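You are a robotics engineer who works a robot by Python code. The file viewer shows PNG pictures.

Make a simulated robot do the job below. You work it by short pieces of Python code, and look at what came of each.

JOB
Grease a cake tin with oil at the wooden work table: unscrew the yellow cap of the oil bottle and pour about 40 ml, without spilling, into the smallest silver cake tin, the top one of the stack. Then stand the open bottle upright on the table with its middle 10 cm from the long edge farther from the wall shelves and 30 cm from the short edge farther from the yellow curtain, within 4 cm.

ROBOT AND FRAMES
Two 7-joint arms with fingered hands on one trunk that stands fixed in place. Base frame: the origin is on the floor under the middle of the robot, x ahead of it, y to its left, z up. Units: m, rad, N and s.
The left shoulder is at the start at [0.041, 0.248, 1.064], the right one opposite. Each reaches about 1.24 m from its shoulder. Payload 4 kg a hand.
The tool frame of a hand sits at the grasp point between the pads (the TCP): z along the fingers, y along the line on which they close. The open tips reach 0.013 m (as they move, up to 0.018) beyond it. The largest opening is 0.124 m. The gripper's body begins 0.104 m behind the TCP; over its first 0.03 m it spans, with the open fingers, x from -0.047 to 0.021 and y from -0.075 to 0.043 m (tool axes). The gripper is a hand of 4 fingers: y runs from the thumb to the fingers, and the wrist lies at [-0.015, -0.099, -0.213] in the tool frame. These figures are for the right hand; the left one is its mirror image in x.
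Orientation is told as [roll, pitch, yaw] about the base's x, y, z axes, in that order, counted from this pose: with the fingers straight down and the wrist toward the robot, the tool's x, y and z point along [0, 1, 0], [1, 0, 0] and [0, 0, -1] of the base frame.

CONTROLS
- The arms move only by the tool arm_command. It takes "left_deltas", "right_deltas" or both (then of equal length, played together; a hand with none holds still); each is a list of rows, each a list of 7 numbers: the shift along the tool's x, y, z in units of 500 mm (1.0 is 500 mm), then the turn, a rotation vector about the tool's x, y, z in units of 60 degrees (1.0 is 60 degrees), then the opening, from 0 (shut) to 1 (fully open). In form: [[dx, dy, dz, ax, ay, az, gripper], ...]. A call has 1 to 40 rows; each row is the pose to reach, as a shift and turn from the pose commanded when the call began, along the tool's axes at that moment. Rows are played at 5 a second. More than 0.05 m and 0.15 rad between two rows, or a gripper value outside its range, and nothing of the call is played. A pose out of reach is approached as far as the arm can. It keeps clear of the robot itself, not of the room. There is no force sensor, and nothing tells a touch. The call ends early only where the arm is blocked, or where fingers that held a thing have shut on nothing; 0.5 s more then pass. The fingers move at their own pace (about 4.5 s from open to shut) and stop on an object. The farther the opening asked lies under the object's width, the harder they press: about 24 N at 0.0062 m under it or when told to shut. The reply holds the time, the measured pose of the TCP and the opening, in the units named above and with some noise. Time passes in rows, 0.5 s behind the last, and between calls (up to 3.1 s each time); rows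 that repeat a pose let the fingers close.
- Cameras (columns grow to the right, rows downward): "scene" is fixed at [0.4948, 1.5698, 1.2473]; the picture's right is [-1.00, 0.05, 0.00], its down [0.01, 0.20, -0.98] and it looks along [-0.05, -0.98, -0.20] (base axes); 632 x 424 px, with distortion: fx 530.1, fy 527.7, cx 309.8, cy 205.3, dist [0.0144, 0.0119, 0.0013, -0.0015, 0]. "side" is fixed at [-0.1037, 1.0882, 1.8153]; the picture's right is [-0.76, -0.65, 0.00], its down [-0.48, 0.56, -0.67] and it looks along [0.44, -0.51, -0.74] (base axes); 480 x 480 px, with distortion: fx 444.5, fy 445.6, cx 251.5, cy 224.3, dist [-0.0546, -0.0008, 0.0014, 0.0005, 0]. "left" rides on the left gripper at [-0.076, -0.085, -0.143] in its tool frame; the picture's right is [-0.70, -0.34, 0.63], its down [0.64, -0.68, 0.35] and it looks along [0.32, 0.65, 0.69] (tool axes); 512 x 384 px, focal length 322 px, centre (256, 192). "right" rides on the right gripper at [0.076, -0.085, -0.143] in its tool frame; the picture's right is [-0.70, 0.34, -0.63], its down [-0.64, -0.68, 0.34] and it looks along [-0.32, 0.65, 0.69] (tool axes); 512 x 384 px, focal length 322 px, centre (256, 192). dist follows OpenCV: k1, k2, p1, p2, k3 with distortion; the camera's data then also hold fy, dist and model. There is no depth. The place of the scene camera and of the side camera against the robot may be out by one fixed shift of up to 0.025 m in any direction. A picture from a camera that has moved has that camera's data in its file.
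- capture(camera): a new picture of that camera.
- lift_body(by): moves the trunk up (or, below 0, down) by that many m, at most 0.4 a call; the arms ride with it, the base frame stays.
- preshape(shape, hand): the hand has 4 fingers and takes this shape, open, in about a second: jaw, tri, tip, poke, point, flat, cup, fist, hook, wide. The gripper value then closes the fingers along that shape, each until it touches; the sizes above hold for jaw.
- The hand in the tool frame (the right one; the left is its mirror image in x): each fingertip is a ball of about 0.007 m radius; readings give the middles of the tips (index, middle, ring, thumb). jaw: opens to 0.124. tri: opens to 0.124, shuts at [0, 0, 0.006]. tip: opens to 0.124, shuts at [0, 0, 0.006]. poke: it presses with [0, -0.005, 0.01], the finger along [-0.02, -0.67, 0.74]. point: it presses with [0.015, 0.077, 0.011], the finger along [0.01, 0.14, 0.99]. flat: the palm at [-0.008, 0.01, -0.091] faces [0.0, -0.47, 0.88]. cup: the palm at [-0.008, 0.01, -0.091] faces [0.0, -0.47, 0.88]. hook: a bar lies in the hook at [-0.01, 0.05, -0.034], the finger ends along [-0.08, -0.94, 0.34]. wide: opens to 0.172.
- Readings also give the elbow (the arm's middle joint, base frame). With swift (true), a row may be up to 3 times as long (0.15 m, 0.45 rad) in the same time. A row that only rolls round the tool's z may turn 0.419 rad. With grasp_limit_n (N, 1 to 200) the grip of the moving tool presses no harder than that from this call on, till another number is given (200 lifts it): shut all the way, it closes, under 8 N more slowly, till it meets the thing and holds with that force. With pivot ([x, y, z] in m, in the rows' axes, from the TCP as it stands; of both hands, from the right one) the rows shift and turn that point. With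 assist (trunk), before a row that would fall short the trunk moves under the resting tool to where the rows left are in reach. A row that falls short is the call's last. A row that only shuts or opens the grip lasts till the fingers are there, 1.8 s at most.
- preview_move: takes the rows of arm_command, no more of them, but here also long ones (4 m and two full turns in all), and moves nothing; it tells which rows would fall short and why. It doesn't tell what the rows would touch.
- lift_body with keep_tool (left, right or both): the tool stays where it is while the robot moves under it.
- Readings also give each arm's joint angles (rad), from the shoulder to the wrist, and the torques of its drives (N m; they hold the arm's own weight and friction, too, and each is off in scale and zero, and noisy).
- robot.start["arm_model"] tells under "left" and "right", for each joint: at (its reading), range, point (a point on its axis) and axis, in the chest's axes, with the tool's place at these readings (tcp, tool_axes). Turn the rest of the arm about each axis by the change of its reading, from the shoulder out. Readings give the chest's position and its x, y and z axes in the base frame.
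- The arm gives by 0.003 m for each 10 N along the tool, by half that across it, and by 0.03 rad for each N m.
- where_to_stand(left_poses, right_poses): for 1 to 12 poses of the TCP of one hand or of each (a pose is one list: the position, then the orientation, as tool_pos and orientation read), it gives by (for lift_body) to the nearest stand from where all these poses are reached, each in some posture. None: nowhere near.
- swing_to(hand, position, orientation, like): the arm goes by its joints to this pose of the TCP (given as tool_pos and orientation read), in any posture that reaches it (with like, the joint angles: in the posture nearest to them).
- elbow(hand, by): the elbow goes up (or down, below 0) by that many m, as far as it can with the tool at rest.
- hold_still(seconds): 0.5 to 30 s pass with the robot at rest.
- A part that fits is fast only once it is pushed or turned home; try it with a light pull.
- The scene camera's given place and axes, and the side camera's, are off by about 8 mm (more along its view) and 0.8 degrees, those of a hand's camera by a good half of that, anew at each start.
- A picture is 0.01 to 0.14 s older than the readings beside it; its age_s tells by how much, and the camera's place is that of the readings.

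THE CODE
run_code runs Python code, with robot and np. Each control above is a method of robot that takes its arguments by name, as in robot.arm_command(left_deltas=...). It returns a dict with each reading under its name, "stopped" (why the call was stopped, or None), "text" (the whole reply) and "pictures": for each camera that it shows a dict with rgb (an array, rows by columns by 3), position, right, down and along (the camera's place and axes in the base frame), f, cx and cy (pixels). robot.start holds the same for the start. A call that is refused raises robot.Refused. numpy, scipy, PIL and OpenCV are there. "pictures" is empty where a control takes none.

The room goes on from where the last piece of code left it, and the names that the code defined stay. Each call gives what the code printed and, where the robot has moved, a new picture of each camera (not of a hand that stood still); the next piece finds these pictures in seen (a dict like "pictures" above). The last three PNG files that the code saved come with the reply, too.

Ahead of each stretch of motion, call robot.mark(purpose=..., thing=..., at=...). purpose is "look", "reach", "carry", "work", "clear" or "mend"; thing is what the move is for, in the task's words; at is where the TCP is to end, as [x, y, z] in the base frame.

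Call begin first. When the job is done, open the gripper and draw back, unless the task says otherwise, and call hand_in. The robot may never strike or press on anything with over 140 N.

Request:
begin()

```text
The code runs in /workdir/runs/start0.
time_s: 0.0
left_tool_pos: [0.5035, 0.6352, 1.2228]
left_orientation: [-0.001, 0.002, 0.0]
left_gripper_width: 0.1237
left_shape: jaw
left_fingertips: [[-0.0085, 0.069, 0.0049], [0.009, 0.0686, 0.0056], [0.0261, 0.0696, 0.001], [0.0007, -0.0688, 0.0013]]
left_joint angles: [0.377, 1.641, 0.543, 1.868, 1.665, -1.665, 0.332]
left_joint torques: [19.99, 27.41, 14.57, -0.7, -0.65, 0.71, -0.82]
left_elbow: [0.0595, 0.7648, 1.1268]
right_tool_pos: [0.6211, 0.1224, 1.2192]
right_orientation: [0.001, 0.0, 0.0]
right_gripper_width: 0.1238
right_shape: jaw
right_fingertips: [[0.0078, 0.0688, 0.0049], [-0.0088, 0.0692, 0.0058], [-0.0261, 0.0694, 0.0001], [-0.0004, -0.069, 0.0003]]
right_joint angles: [2.327, 0.304, -1.501, 1.749, -1.602, 1.632, -1.696]
right_joint torques: [43.97, 3.29, 11.98, -7.89, -0.82, 0.33, -0.08]
right_elbow: [0.4574, -0.3708, 1.3533]
trunk travel left (down, up): [-0.227, 0.251]
chest position: [0.0049, 0.0056, 1.0679]
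chest axes: [[0.988, -0.0006, -0.1545], [0.0, 1.0, -0.0042], [0.1545, 0.0041, 0.988]]
at 0 s; pictures: scene, right, left, side
```

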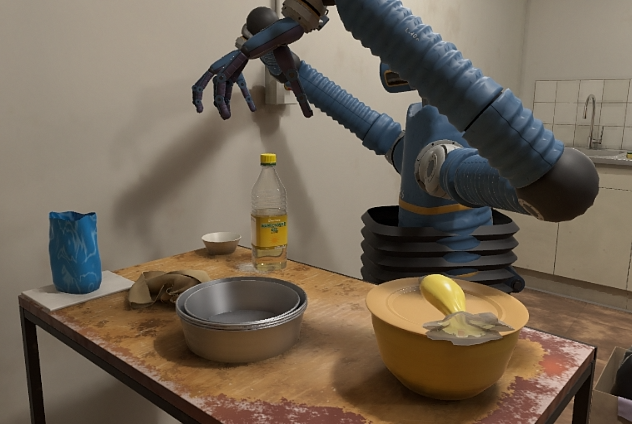

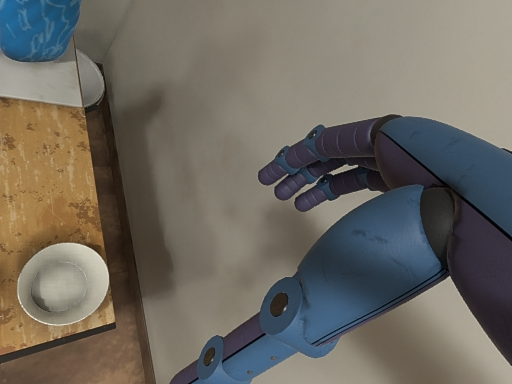

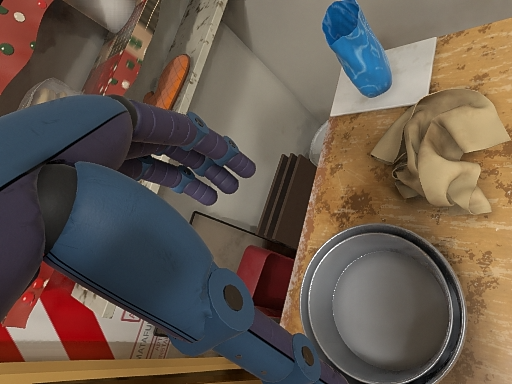

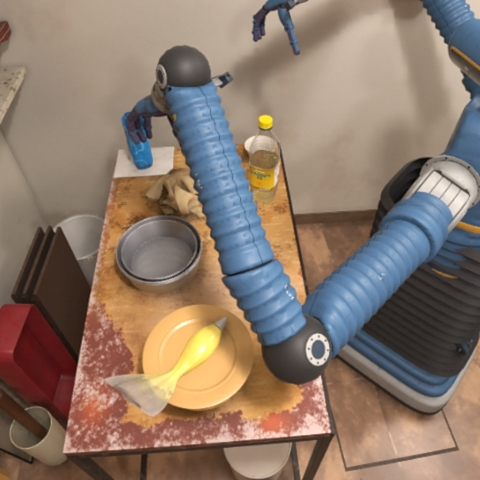

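```python
import cv2, json
from PIL import Image
S=robot.start
print(S.keys())
for k,v in S.items():
    if k not in('pictures',): print(k,v)
for c,p in S['pictures'].items():
    print(c,{k:(v if k!='rgb' else v.shape) for k,v in p.items()})
def up(img,name,s=3,box=None):
    if box is not None:
        x0,y0,x1,y1=box; img=img[y0:y1,x0:x1]
    im=cv2.resize(img,None,fx=s,fy=s,interpolation=cv2.INTER_CUBIC)
    Image.fromarray(im).save(name)
up(S['pictures']['scene']['rgb'],'scene.png',2.5)
up(S['pictures']['side']['rgb'],'side.png',2.5)
up(S['pictures']['left']['rgb'],'left.png',2.5)
```

```text
dict_keys(['stopped', 'text', 'time_s', 'left_tool_pos', 'left_orientation', 'left_gripper_width', 'left_shape', 'left_fingertips', 'left_joint angles', 'left_joint torques', 'left_elbow', 'right_tool_pos', 'right_orientation', 'right_gripper_width', 'right_shape', 'right_fingertips', 'right_joint angles', 'right_joint torques', 'right_elbow', 'trunk travel left (down, up)', 'chest position', 'chest axes', 'pictures', 'arm_model'])
stopped None
text time_s: 0.0
left_tool_pos: [0.5035, 0.6352, 1.2228]
left_orientation: [-0.001, 0.002, 0.0]
left_gripper_width: 0.1237
left_shape: jaw
left_fingertips: [[-0.0085, 0.069, 0.0049], [0.009, 0.0686, 0.0056], [0.0261, 0.0696, 0.001], [0.0007, -0.0688, 0.0013]]
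left_joint angles: [0.377, 1.641, 0.543, 1.868, 1.665, -1.665, 0.332]
left_joint torques: [19.99, 27.41, 14.57, -0.7, -0.65, 0.71, -0.82]
left_elbow: [0.0595, 0.7648, 1.1268]
right_tool_pos: [0.6211, 0.1224, 1.2192]
right_orientation: [0.001, 0.0, 0.0]
right_gripper_width: 0.1238
right_shape: jaw
right_fingertips: [[0.0078, 0.0688, 0.0049], [-0.0088, 0.0692, 0.0058], [-0.0261, 0.0694, 0.0001], [-0.0004, -0.069, 0.0003]]
right_joint angles: [2.327, 0.304, -1.501, 1.749, -1.602, 1.632, -1.696]
right_joint torques: [43.97, 3.29, 11.98, -7.89, -0.82, 0.33, -0.08]
right_elbow: [0.4574, -0.3708, 1.3533]
trunk travel left (down, up): [-0.227, 0.251]
chest position: [0.0049, 0.0056, 1.0679]
chest axes: [[0.988, -0.0006, -0.1545], [0.0, 1.0, -0.0042], [0.1545, 0.0041, 0.988]]
time_s 0.0
left_tool_pos [0.5035, 0.6352, 1.2228]
left_orientation [-0.001, 0.002, 0.0]
left_gripper_width 0.1237
left_shape jaw
left_fingertips [[-0.0085, 0.069, 0.0049], [0.009, 0.0686, 0.0056], [0.0261, 0.0696, 0.001], [0.0007, -0.0688, 0.0013]]
left_joint angles [0.377, 1.641, 0.543, 1.868, 1.665, -1.665, 0.332]
left_joint torques [19.99, 27.41, 14.57, -0.7, -0.65, 0.71, -0.82]
left_elbow [0.0595, 0.7648, 1.1268]
right_tool_pos [0.6211, 0.1224, 1.2192]
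right_orientation [0.001, 0.0, 0.0]
right_gripper_width 0.1238
right_shape jaw
right_fingertips [[0.0078, 0.0688, 0.0049], [-0.0088, 0.0692, 0.0058], [-0.0261, 0.0694, 0.0001], [-0.0004, -0.069, 0.0003]]
right_joint angles [2.327, 0.304, -1.501, 1.749, -1.602, 1.632, -1.696]
right_joint torques [43.97, 3.29, 11.98, -7.89, -0.82, 0.33, -0.08]
right_elbow [0.4574, -0.3708, 1.3533]
trunk travel left (down, up) [-0.227, 0.251]
chest position [0.0049, 0.0056, 1.0679]
chest axes [[0.988, -0.0006, -0.1545], [0.0, 1.0, -0.0042], [0.1545, 0.0041, 0.988]]
arm_model {'left': {'at': [0.37629, 1.64113, 0.5421, 1.86768, 1.66435, -1.66504, 0.33179], 'range': [[-1.15192, 2.96706], [-0.40143, 2.56563], [-2.56563, 2.56563], [0.03491, 2.51327], [-2.86234, 2.86234], [-2.00713, 2.00713], [-3.00197, 3.00197]], 'point': [[0.0354, 0.1583, 0.0022], [0.0354, 0.2436, 0.0025], [0.0312, 0.3992, 0.0134], [0.0436, 0.7607, 0.0677], [0.1391, 0.7446, 0.1924], [0.3303, 0.6372, 0.4341], [0.3699, 0.6375, 0.3959]], 'axis': [[0.0006, -1.0, -0.0041], [0.9286, -0.0009, 0.3711], [0.0267, -0.9972, -0.0694], [0.7961, 0.0632, -0.6018], [-0.5859, 0.3292, -0.7405], [-0.225, -0.9439, -0.2417], [-0.72, -0.0061, 0.694]], 'slides': [False, False, False, False, False, False, False], 'tcp': [0.4617, 0.6238, 0.239], 'tool_axes': [[-0.0012, 1.0, 0.0075], [0.9875, 0.0, 0.1573], [0.1573, 0.0076, -0.9875]]}, 'right': {'at': [2.32705, 0.30334, -1.50116, 1.74882, -1.60169, 1.63153, -1.69611], 'range': [[-1.15192, 2.96706], [-0.40143, 2.56563], [-2.56563, 2.56563], [0.03491, 2.51327], [-2.86234, 2.86234], [-2.00713, 2.00713], [-3.00197, 3.00197]], 'point': [[0.0356, -0.1672, 0.0008], [0.0357, -0.2525, 0.0005], [0.1436, -0.2995, 0.1029], [0.4016, -0.3743, 0.3513], [0.434, -0.227, 0.398], [0.4478, 0.0959, 0.4435], [0.4874, 0.0963, 0.4053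]], 'axis': [[0.0006, -1.0, -0.0041], [0.689, 0.0034, -0.7247], [0.6918, -0.301, 0.6563], [-0.7024, -0.0698, 0.7083], [0.0422, 0.9893, 0.1394], [-0.6885, 0.13, -0.7135], [0.7201, 0.0057, -0.6938]], 'slides': [False, False, False, False, False, False, False], 'tcp': [0.5792, 0.1125, 0.2487], 'tool_axes': [[-0.0006, 1.0, 0.0076], [0.9875, -0.0006, 0.1575], [0.1575, 0.0076, -0.9875]]}}
scene {'position': array([0.4948, 1.5698, 1.2473]), 'right': array([-0.9986,  0.0538,  0.    ]), 'down': array([ 0.0106,  0.1971, -0.9803]), 'along': array([-0.0527, -0.9789, -0.1974]), 'f': 530.1, 'cx': 309.8, 'cy': 205.3, 'fy': 527.7, 'dist': array([ 0.0144,  0.0119,  0.0013, -0.0015,  0.    ]), 'model': 'radial', 'age_s': 0.035, 'rgb': (424, 632, 3)}
right {'position': array([0.5383, 0.1998, 1.3608]), 'right': array([ 0.3367, -0.6962,  0.634 ]), 'down': array([-0.6823, -0.6444, -0.3452]), 'along': array([ 0.6489, -0.3164, -0.692 ]), 'f': 322.4, 'cx': 256.0, 'cy': 192.0, 'age_s': 0.048, 'rgb': (384, 512, 3)}
left {'position': array([0.4191, 0.558 , 1.3661]), 'right': array([-0.3372, -0.6968, -0.6331]), 'down': array([-0.6823,  0.6442, -0.3456]), 'along': array([ 0.6487,  0.3155, -0.6926]), 'f': 322.4, 'cx': 256.0, 'cy': 192.0, 'age_s': 0.038, 'rgb': (384, 512, 3)}
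side {'position': array([-0.1037,  1.0882,  1.8153]), 'right': array([-0.7588, -0.6513,  0.    ]), 'down': array([-0.4843,  0.5643, -0.6686]), 'along': array([ 0.4354, -0.5074, -0.7436]), 'f': 444.5, 'cx': 251.5, 'cy': 224.3, 'fy': 445.6, 'dist': array([-0.0546, -0.0008,  0.0014,  0.0005,  0.    ]), 'model': 'radial', 'age_s': 0.051, 'rgb': (480, 480, 3)}
at 0 s; pictures: scene.png, side.png, left.png
```

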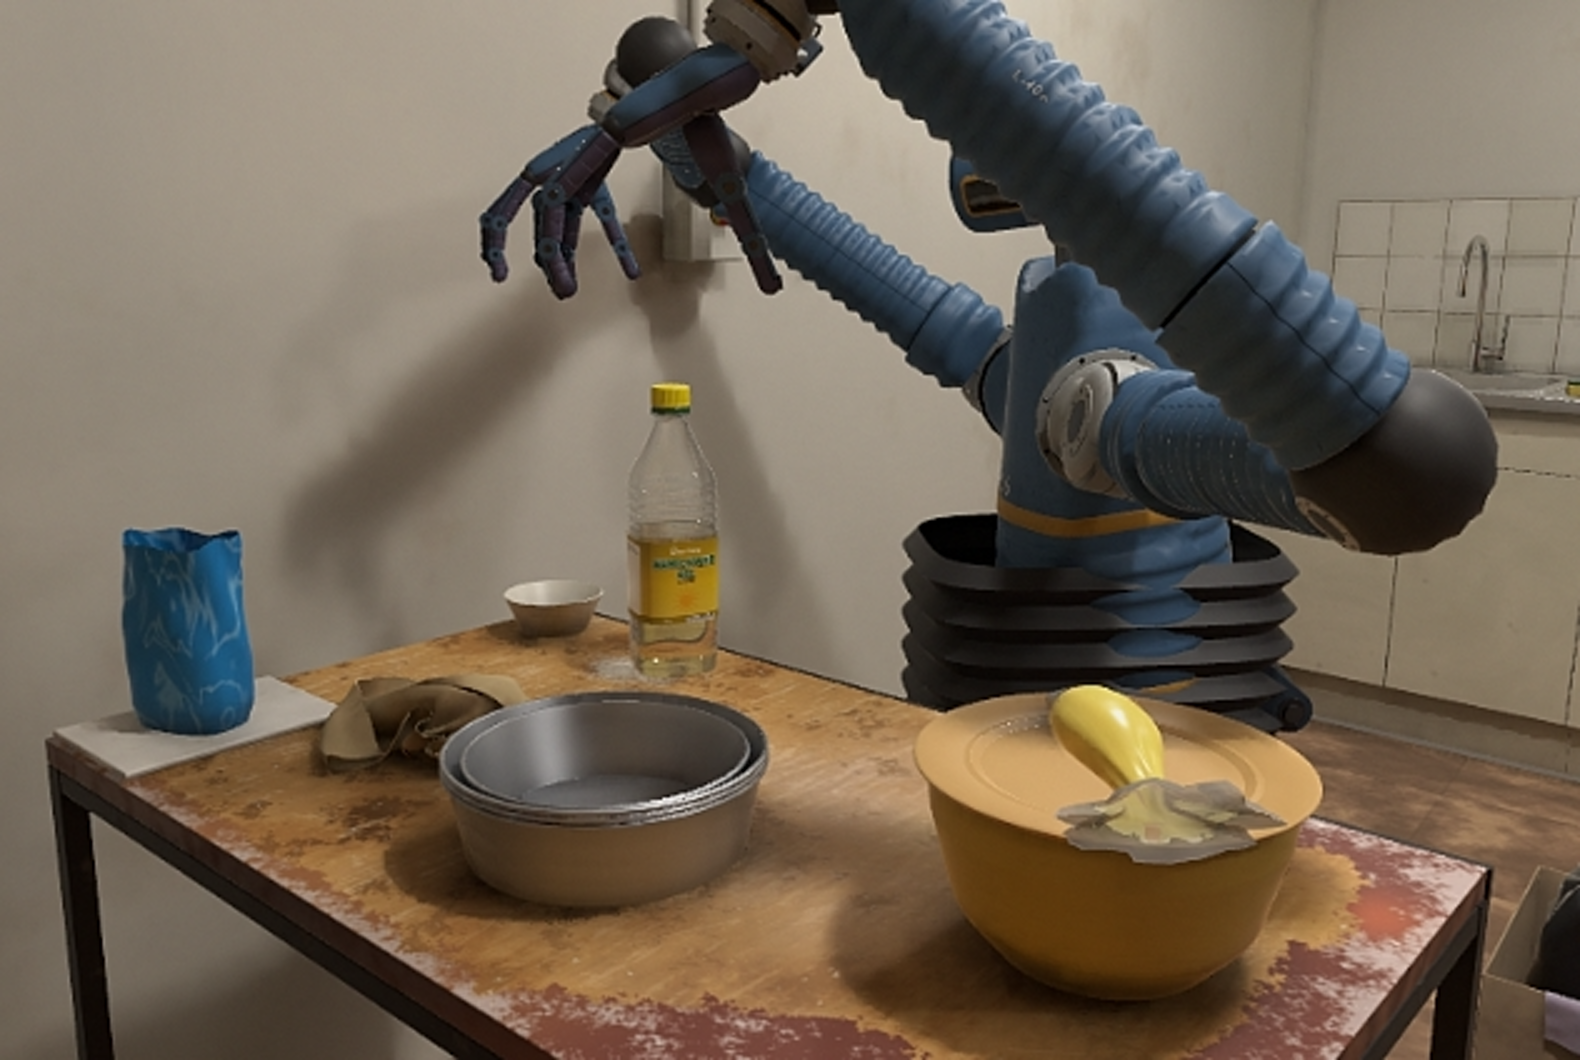

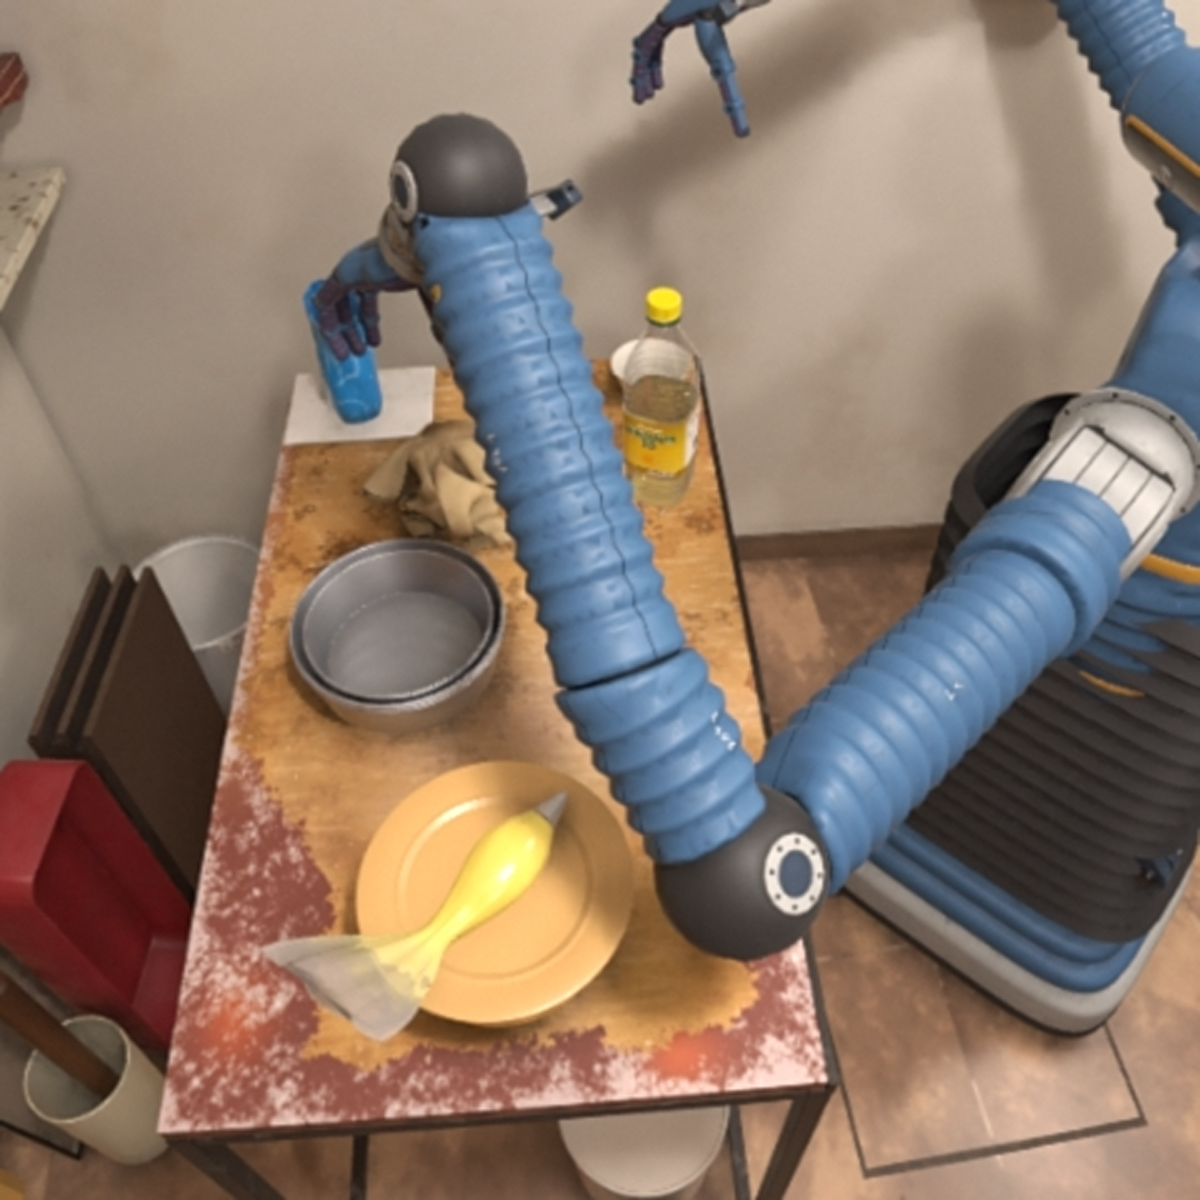

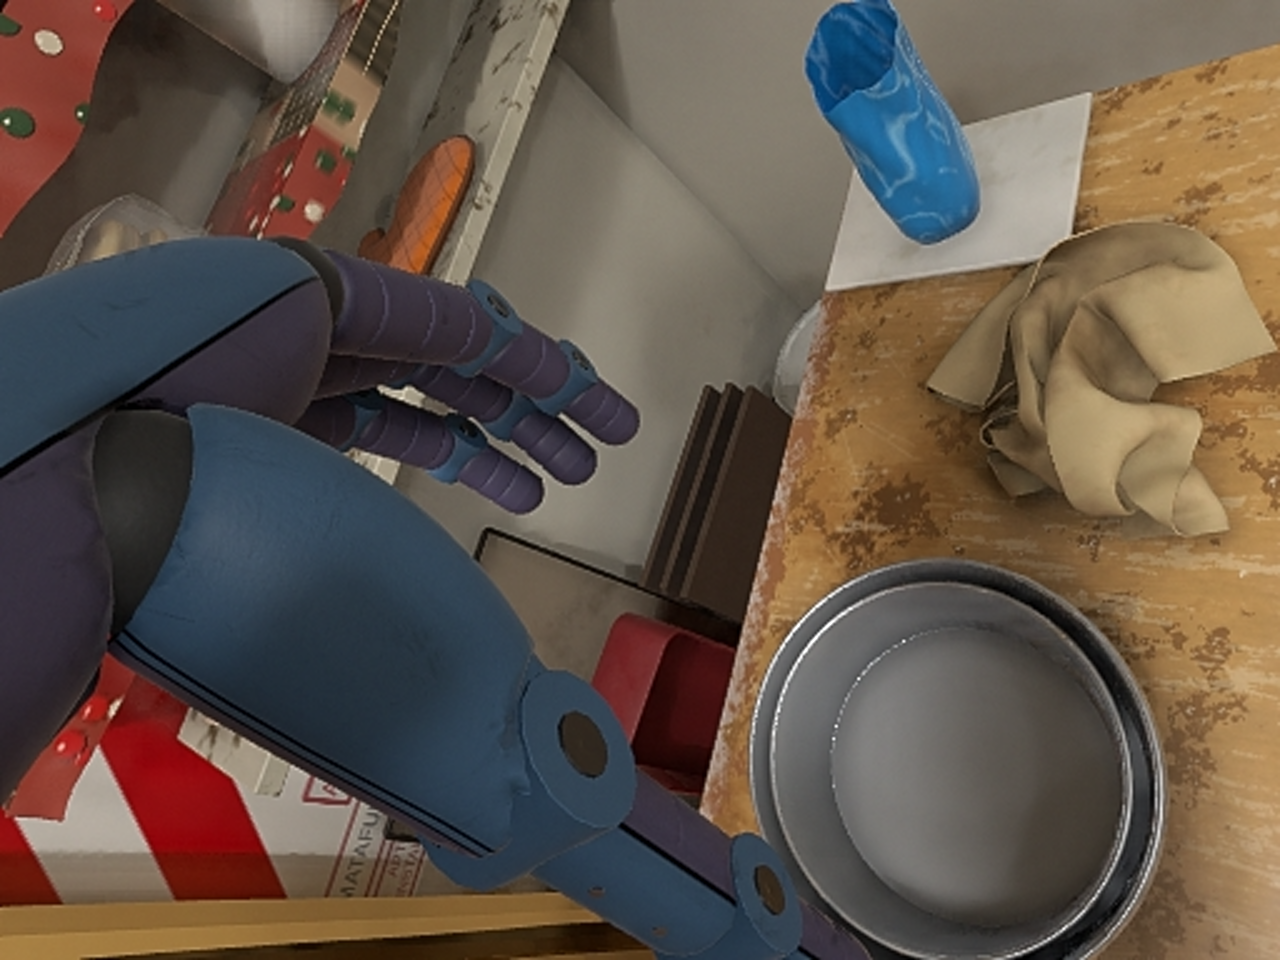

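```python
from scipy.spatial.transform import Rotation as Rot
from scipy.optimize import least_squares
def K(p): return np.array([[p['f'],0,p['cx']],[0,p.get('fy',p['f']),p['cy']],[0,0,1.]])
def Rc(p): return np.array([p['right'],p['down'],p['along']])
def ray(p,uv):
    d=p.get('dist',None)
    d=np.zeros(5) if d is None else np.array(d,float)
    n=cv2.undistortPoints(np.array([[uv]],float),K(p),d)[0,0]
    v=Rc(p).T@np.array([n[0],n[1],1]); return np.array(p['position']),v/np.linalg.norm(v)
def proj(p,X):
    X=np.atleast_2d(np.array(X,float))
    d=p.get('dist',None)
    d=np.zeros(5) if d is None else np.array(d,float)
    Y=(X-np.array(p['position']))@Rc(p).T
    return cv2.projectPoints(Y,np.zeros(3),np.zeros(3),K(p),d)[0][:,0]
def onz(p,uv,z):
    o,v=ray(p,uv); return o+v*(z-o[2])/v[2]
def tri(obs):
    A=np.zeros((3,3));b=np.zeros(3)
    rs=[ray(p,uv) for p,uv in obs]
    for o,v in rs:
        M=np.eye(3)-np.outer(v,v);A+=M;b+=M@o
    X=np.linalg.solve(A,b)
    return X,[float(np.linalg.norm(np.cross(X-o,v))) for o,v in rs]
def cap(c,n=1):
    ps=[robot.capture(camera=c)['pictures'][c] for i in range(n)]
    p=dict(ps[-1]); p['rgb']=np.mean([q['rgb'].astype(float) for q in ps],0).round().astype(np.uint8)
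    return p
def grid(p,name,box,s=8,step=10,pts=None):
    img=p['rgb'] if isinstance(p,dict) else p
    x0,y0,x1,y1=box
    im=cv2.resize(np.ascontiguousarray(img[y0:y1,x0:x1]),None,fx=s,fy=s,interpolation=cv2.INTER_CUBIC)
    for x in range((x0//step+1)*step,x1,step):
        X=int((x-x0+.5)*s); cv2.line(im,(X,0),(X,10),(255,0,0),1); cv2.putText(im,str(x),(X-12,22),0,.4,(255,0,0),1)
        for y in range((y0//step+1)*step,y1,step):
            cv2.circle(im,(X,int((y-y0+.5)*s)),1,(255,0,0),-1)
    for y in range((y0//step+1)*step,y1,step):
        Y=int((y-y0+.5)*s); cv2.line(im,(0,Y),(10,Y),(255,0,0),1); cv2.putText(im,str(y),(12,Y+4),0,.4,(255,0,0),1)
    if pts is not None:
        for u,v in pts:
            cv2.circle(im,(int(round((u-x0+.5)*s)),int(round((v-y0+.5)*s))),2,(0,255,0),-1)
    Image.fromarray(im).save(name)
    return im
P0={c:cap(c,4) for c in ['scene','side','left','right']}
print(robot.capture(camera='scene')['text'])
grid(P0['scene'],'a.png',(190,140,320,285),8)
grid(P0['side'],'b.png',(210,100,320,220),9)
up(P0['right']['rgb'],'c.png',2.5)
```

```text
taken
at 0 s; pictures: a.png, b.png, c.png
```

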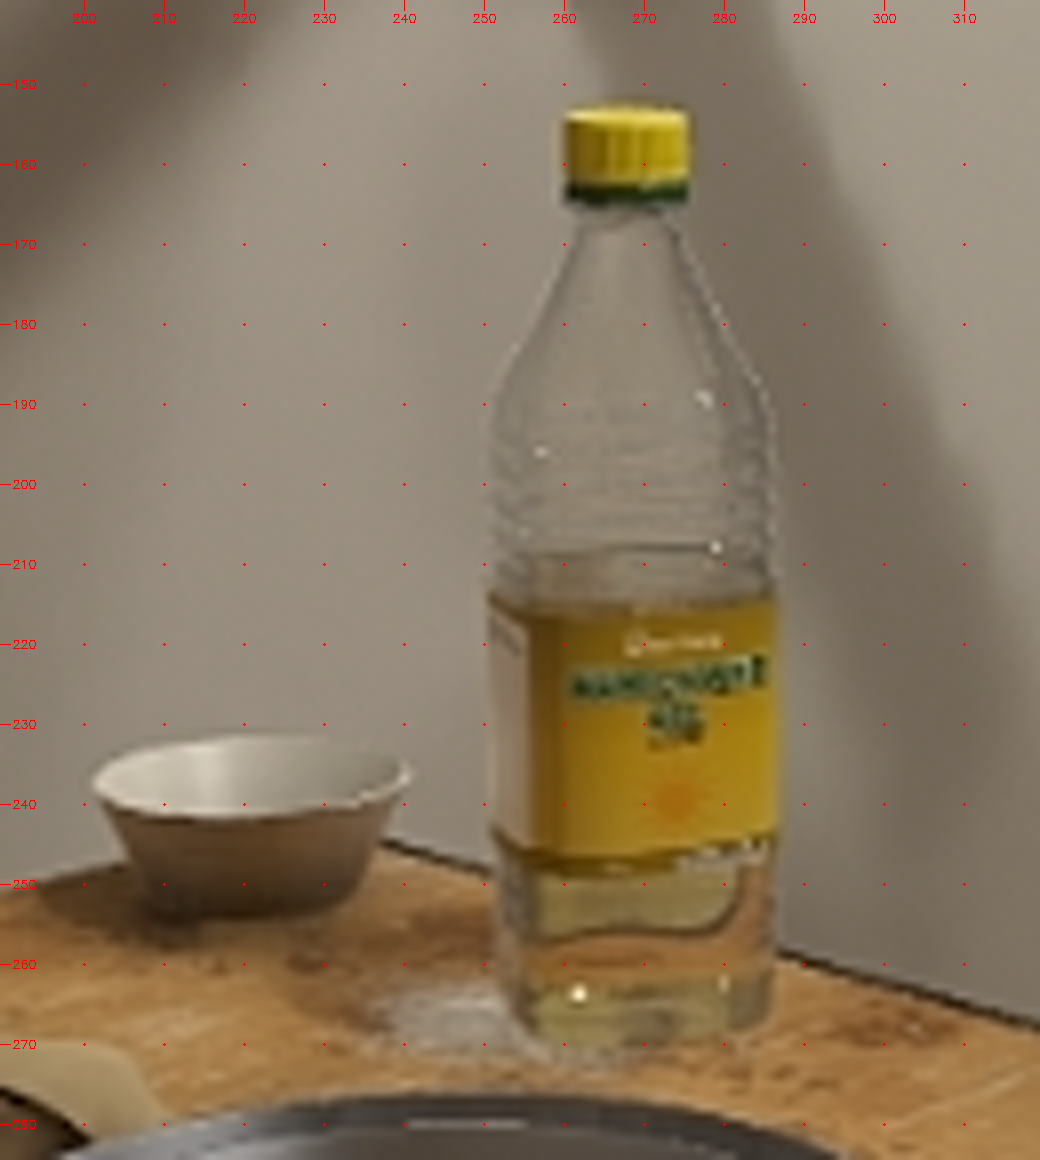

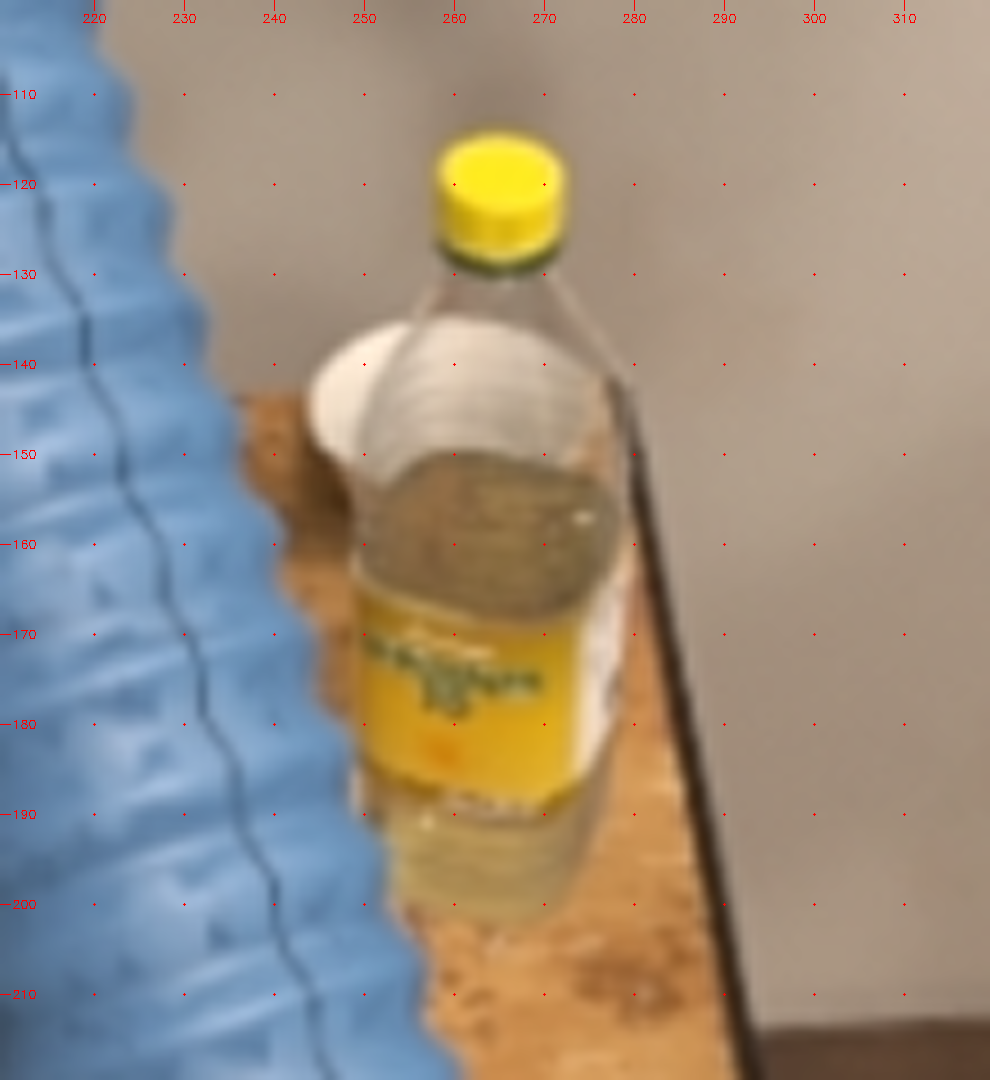

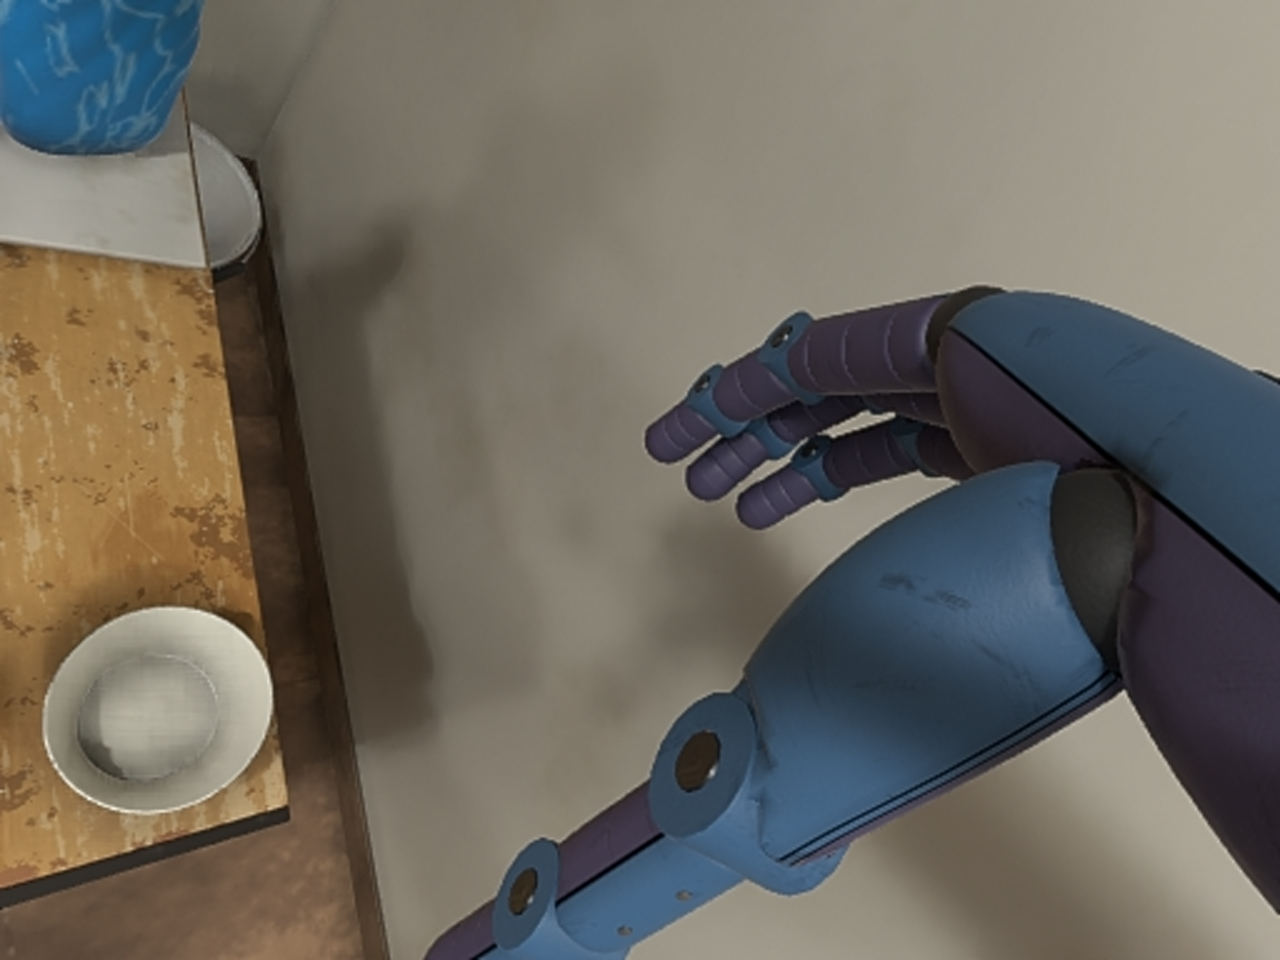

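```python
R0=np.array([[0,1,0],[1,0,0],[0,0,-1.]]).T
def o2R(o): return Rot.from_euler('xyz',o).as_matrix()@R0
def R2o(R): return Rot.from_matrix(R@R0.T).as_euler('xyz')
def tips(r,h): return np.array(r[h+'_tool_pos'])+np.array(r[h+'_fingertips'])@o2R(r[h+'_orientation']).T
T=np.vstack([tips(S,'left'),tips(S,'right')])
print(proj(P0['scene'],T),proj(P0['side'],T),proj(P0['left'],T[:4]),proj(P0['right'],T[4:]))
grid(P0['scene'],'a.png',(180,70,330,130),8,pts=proj(P0['scene'],T))
grid(P0['side'],'b.png',(110,0,320,190),6,pts=proj(P0['side'],T))
grid(P0['scene'],'c.png',(10,255,160,330),8)
```

```text
[[236.16844207 116.2040413 ]
 [235.5772225  116.95006652]
 [234.04564423 114.53375884]
 [315.393058   114.04845712]
 [206.92900182 111.62118978]
 [207.63498584 111.82341702]
 [208.33938979 109.55256047]
 [259.30050067 109.80201701]] [[154.95133519 138.53257841]
 [149.02673354 142.6339635 ]
 [142.2867602  144.50208139]
 [195.68996653 165.85876098]
 [259.02404643  43.96380589]
 [262.55807089  42.23914545]
 [266.29745317  38.32446851]
 [299.07774412  56.40898455]] [[247.81801017 178.83679673]
 [231.73320992 195.72369189]
 [211.01734466 207.80447864]
 [332.37162379 406.05538982]] [[265.62374322 180.33992313]
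 [281.08003865 195.84689945]
 [302.97026208 208.53271208]
 [179.77283217 411.48086999]]
at 0 s; pictures: a.png, b.png, c.png
```

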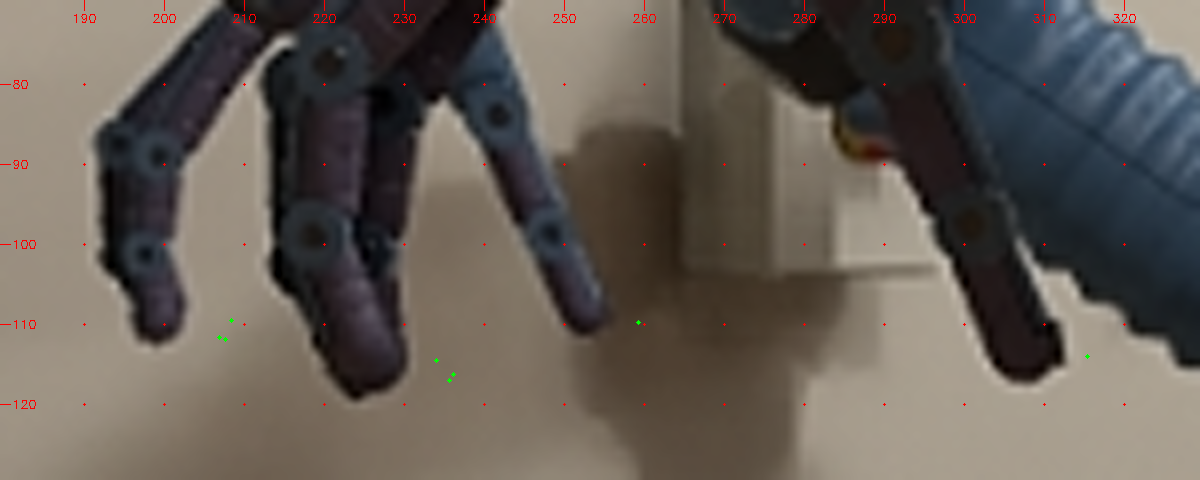

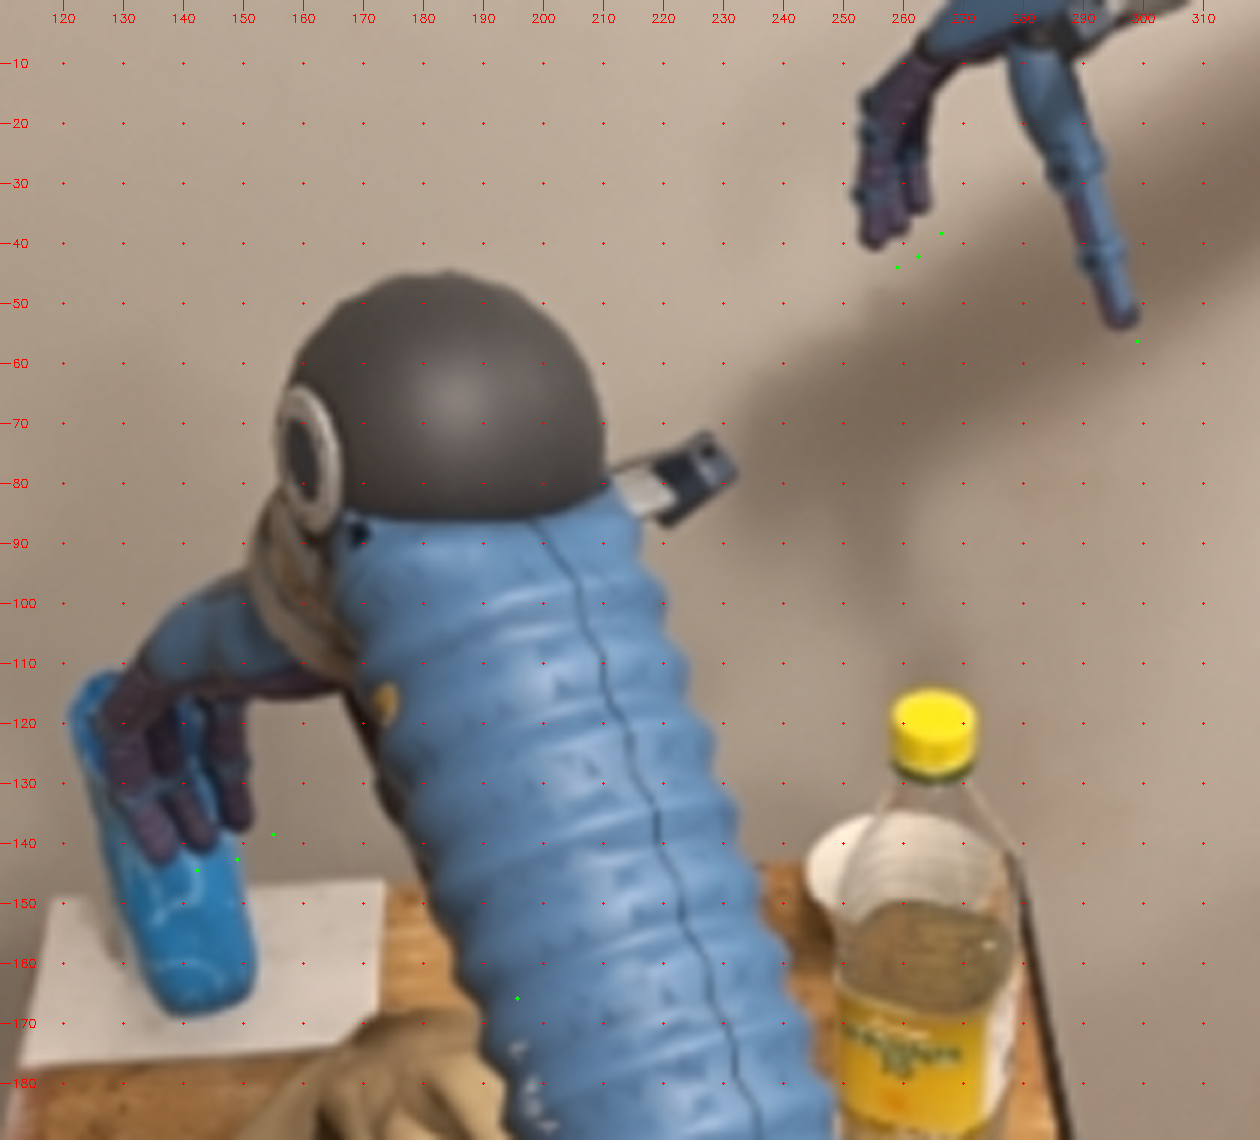

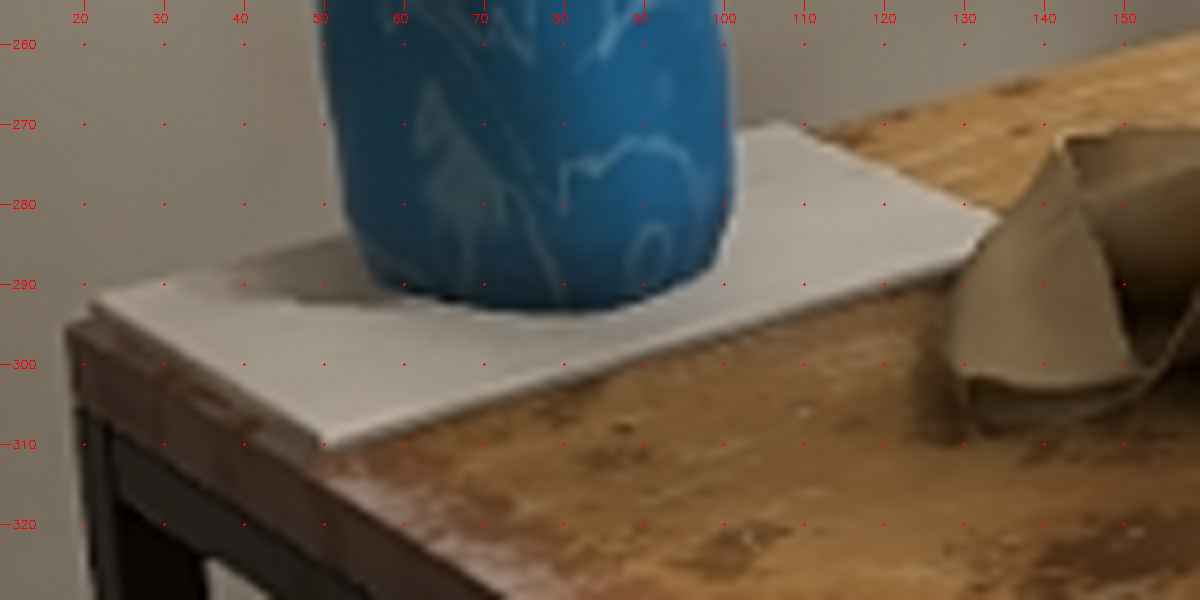

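```python
a=grid(P0['left'],'a.png',(170,10,460,230),5,pts=proj(P0['left'],T[:4]))
a=grid(P0['right'],'t.png',(240,150,340,230),6,pts=proj(P0['right'],T[4:]))
b=grid(P0['right'],'t.png',(40,70,140,150),6)
c=grid(P0['right'],'t.png',(50,280,150,360),6)
d=grid(P0['scene'],'t.png',(530,310,630,390),6)
Image.fromarray(np.vstack([np.hstack([a,b]),np.hstack([c,d])])).save('b.png')
a=grid(P0['side'],'t.png',(40,400,140,480),6)
b=grid(P0['side'],'t.png',(280,400,380,480),6)
c=grid(P0['side'],'t.png',(90,350,190,430),6)
d=grid(P0['scene'],'t.png',(415,280,515,360),6)
Image.fromarray(np.vstack([np.hstack([a,b]),np.hstack([c,d])])).save('c.png')
import os; os.remove('t.png')
```

```text
at 0 s; pictures: a.png, b.png, c.png
```

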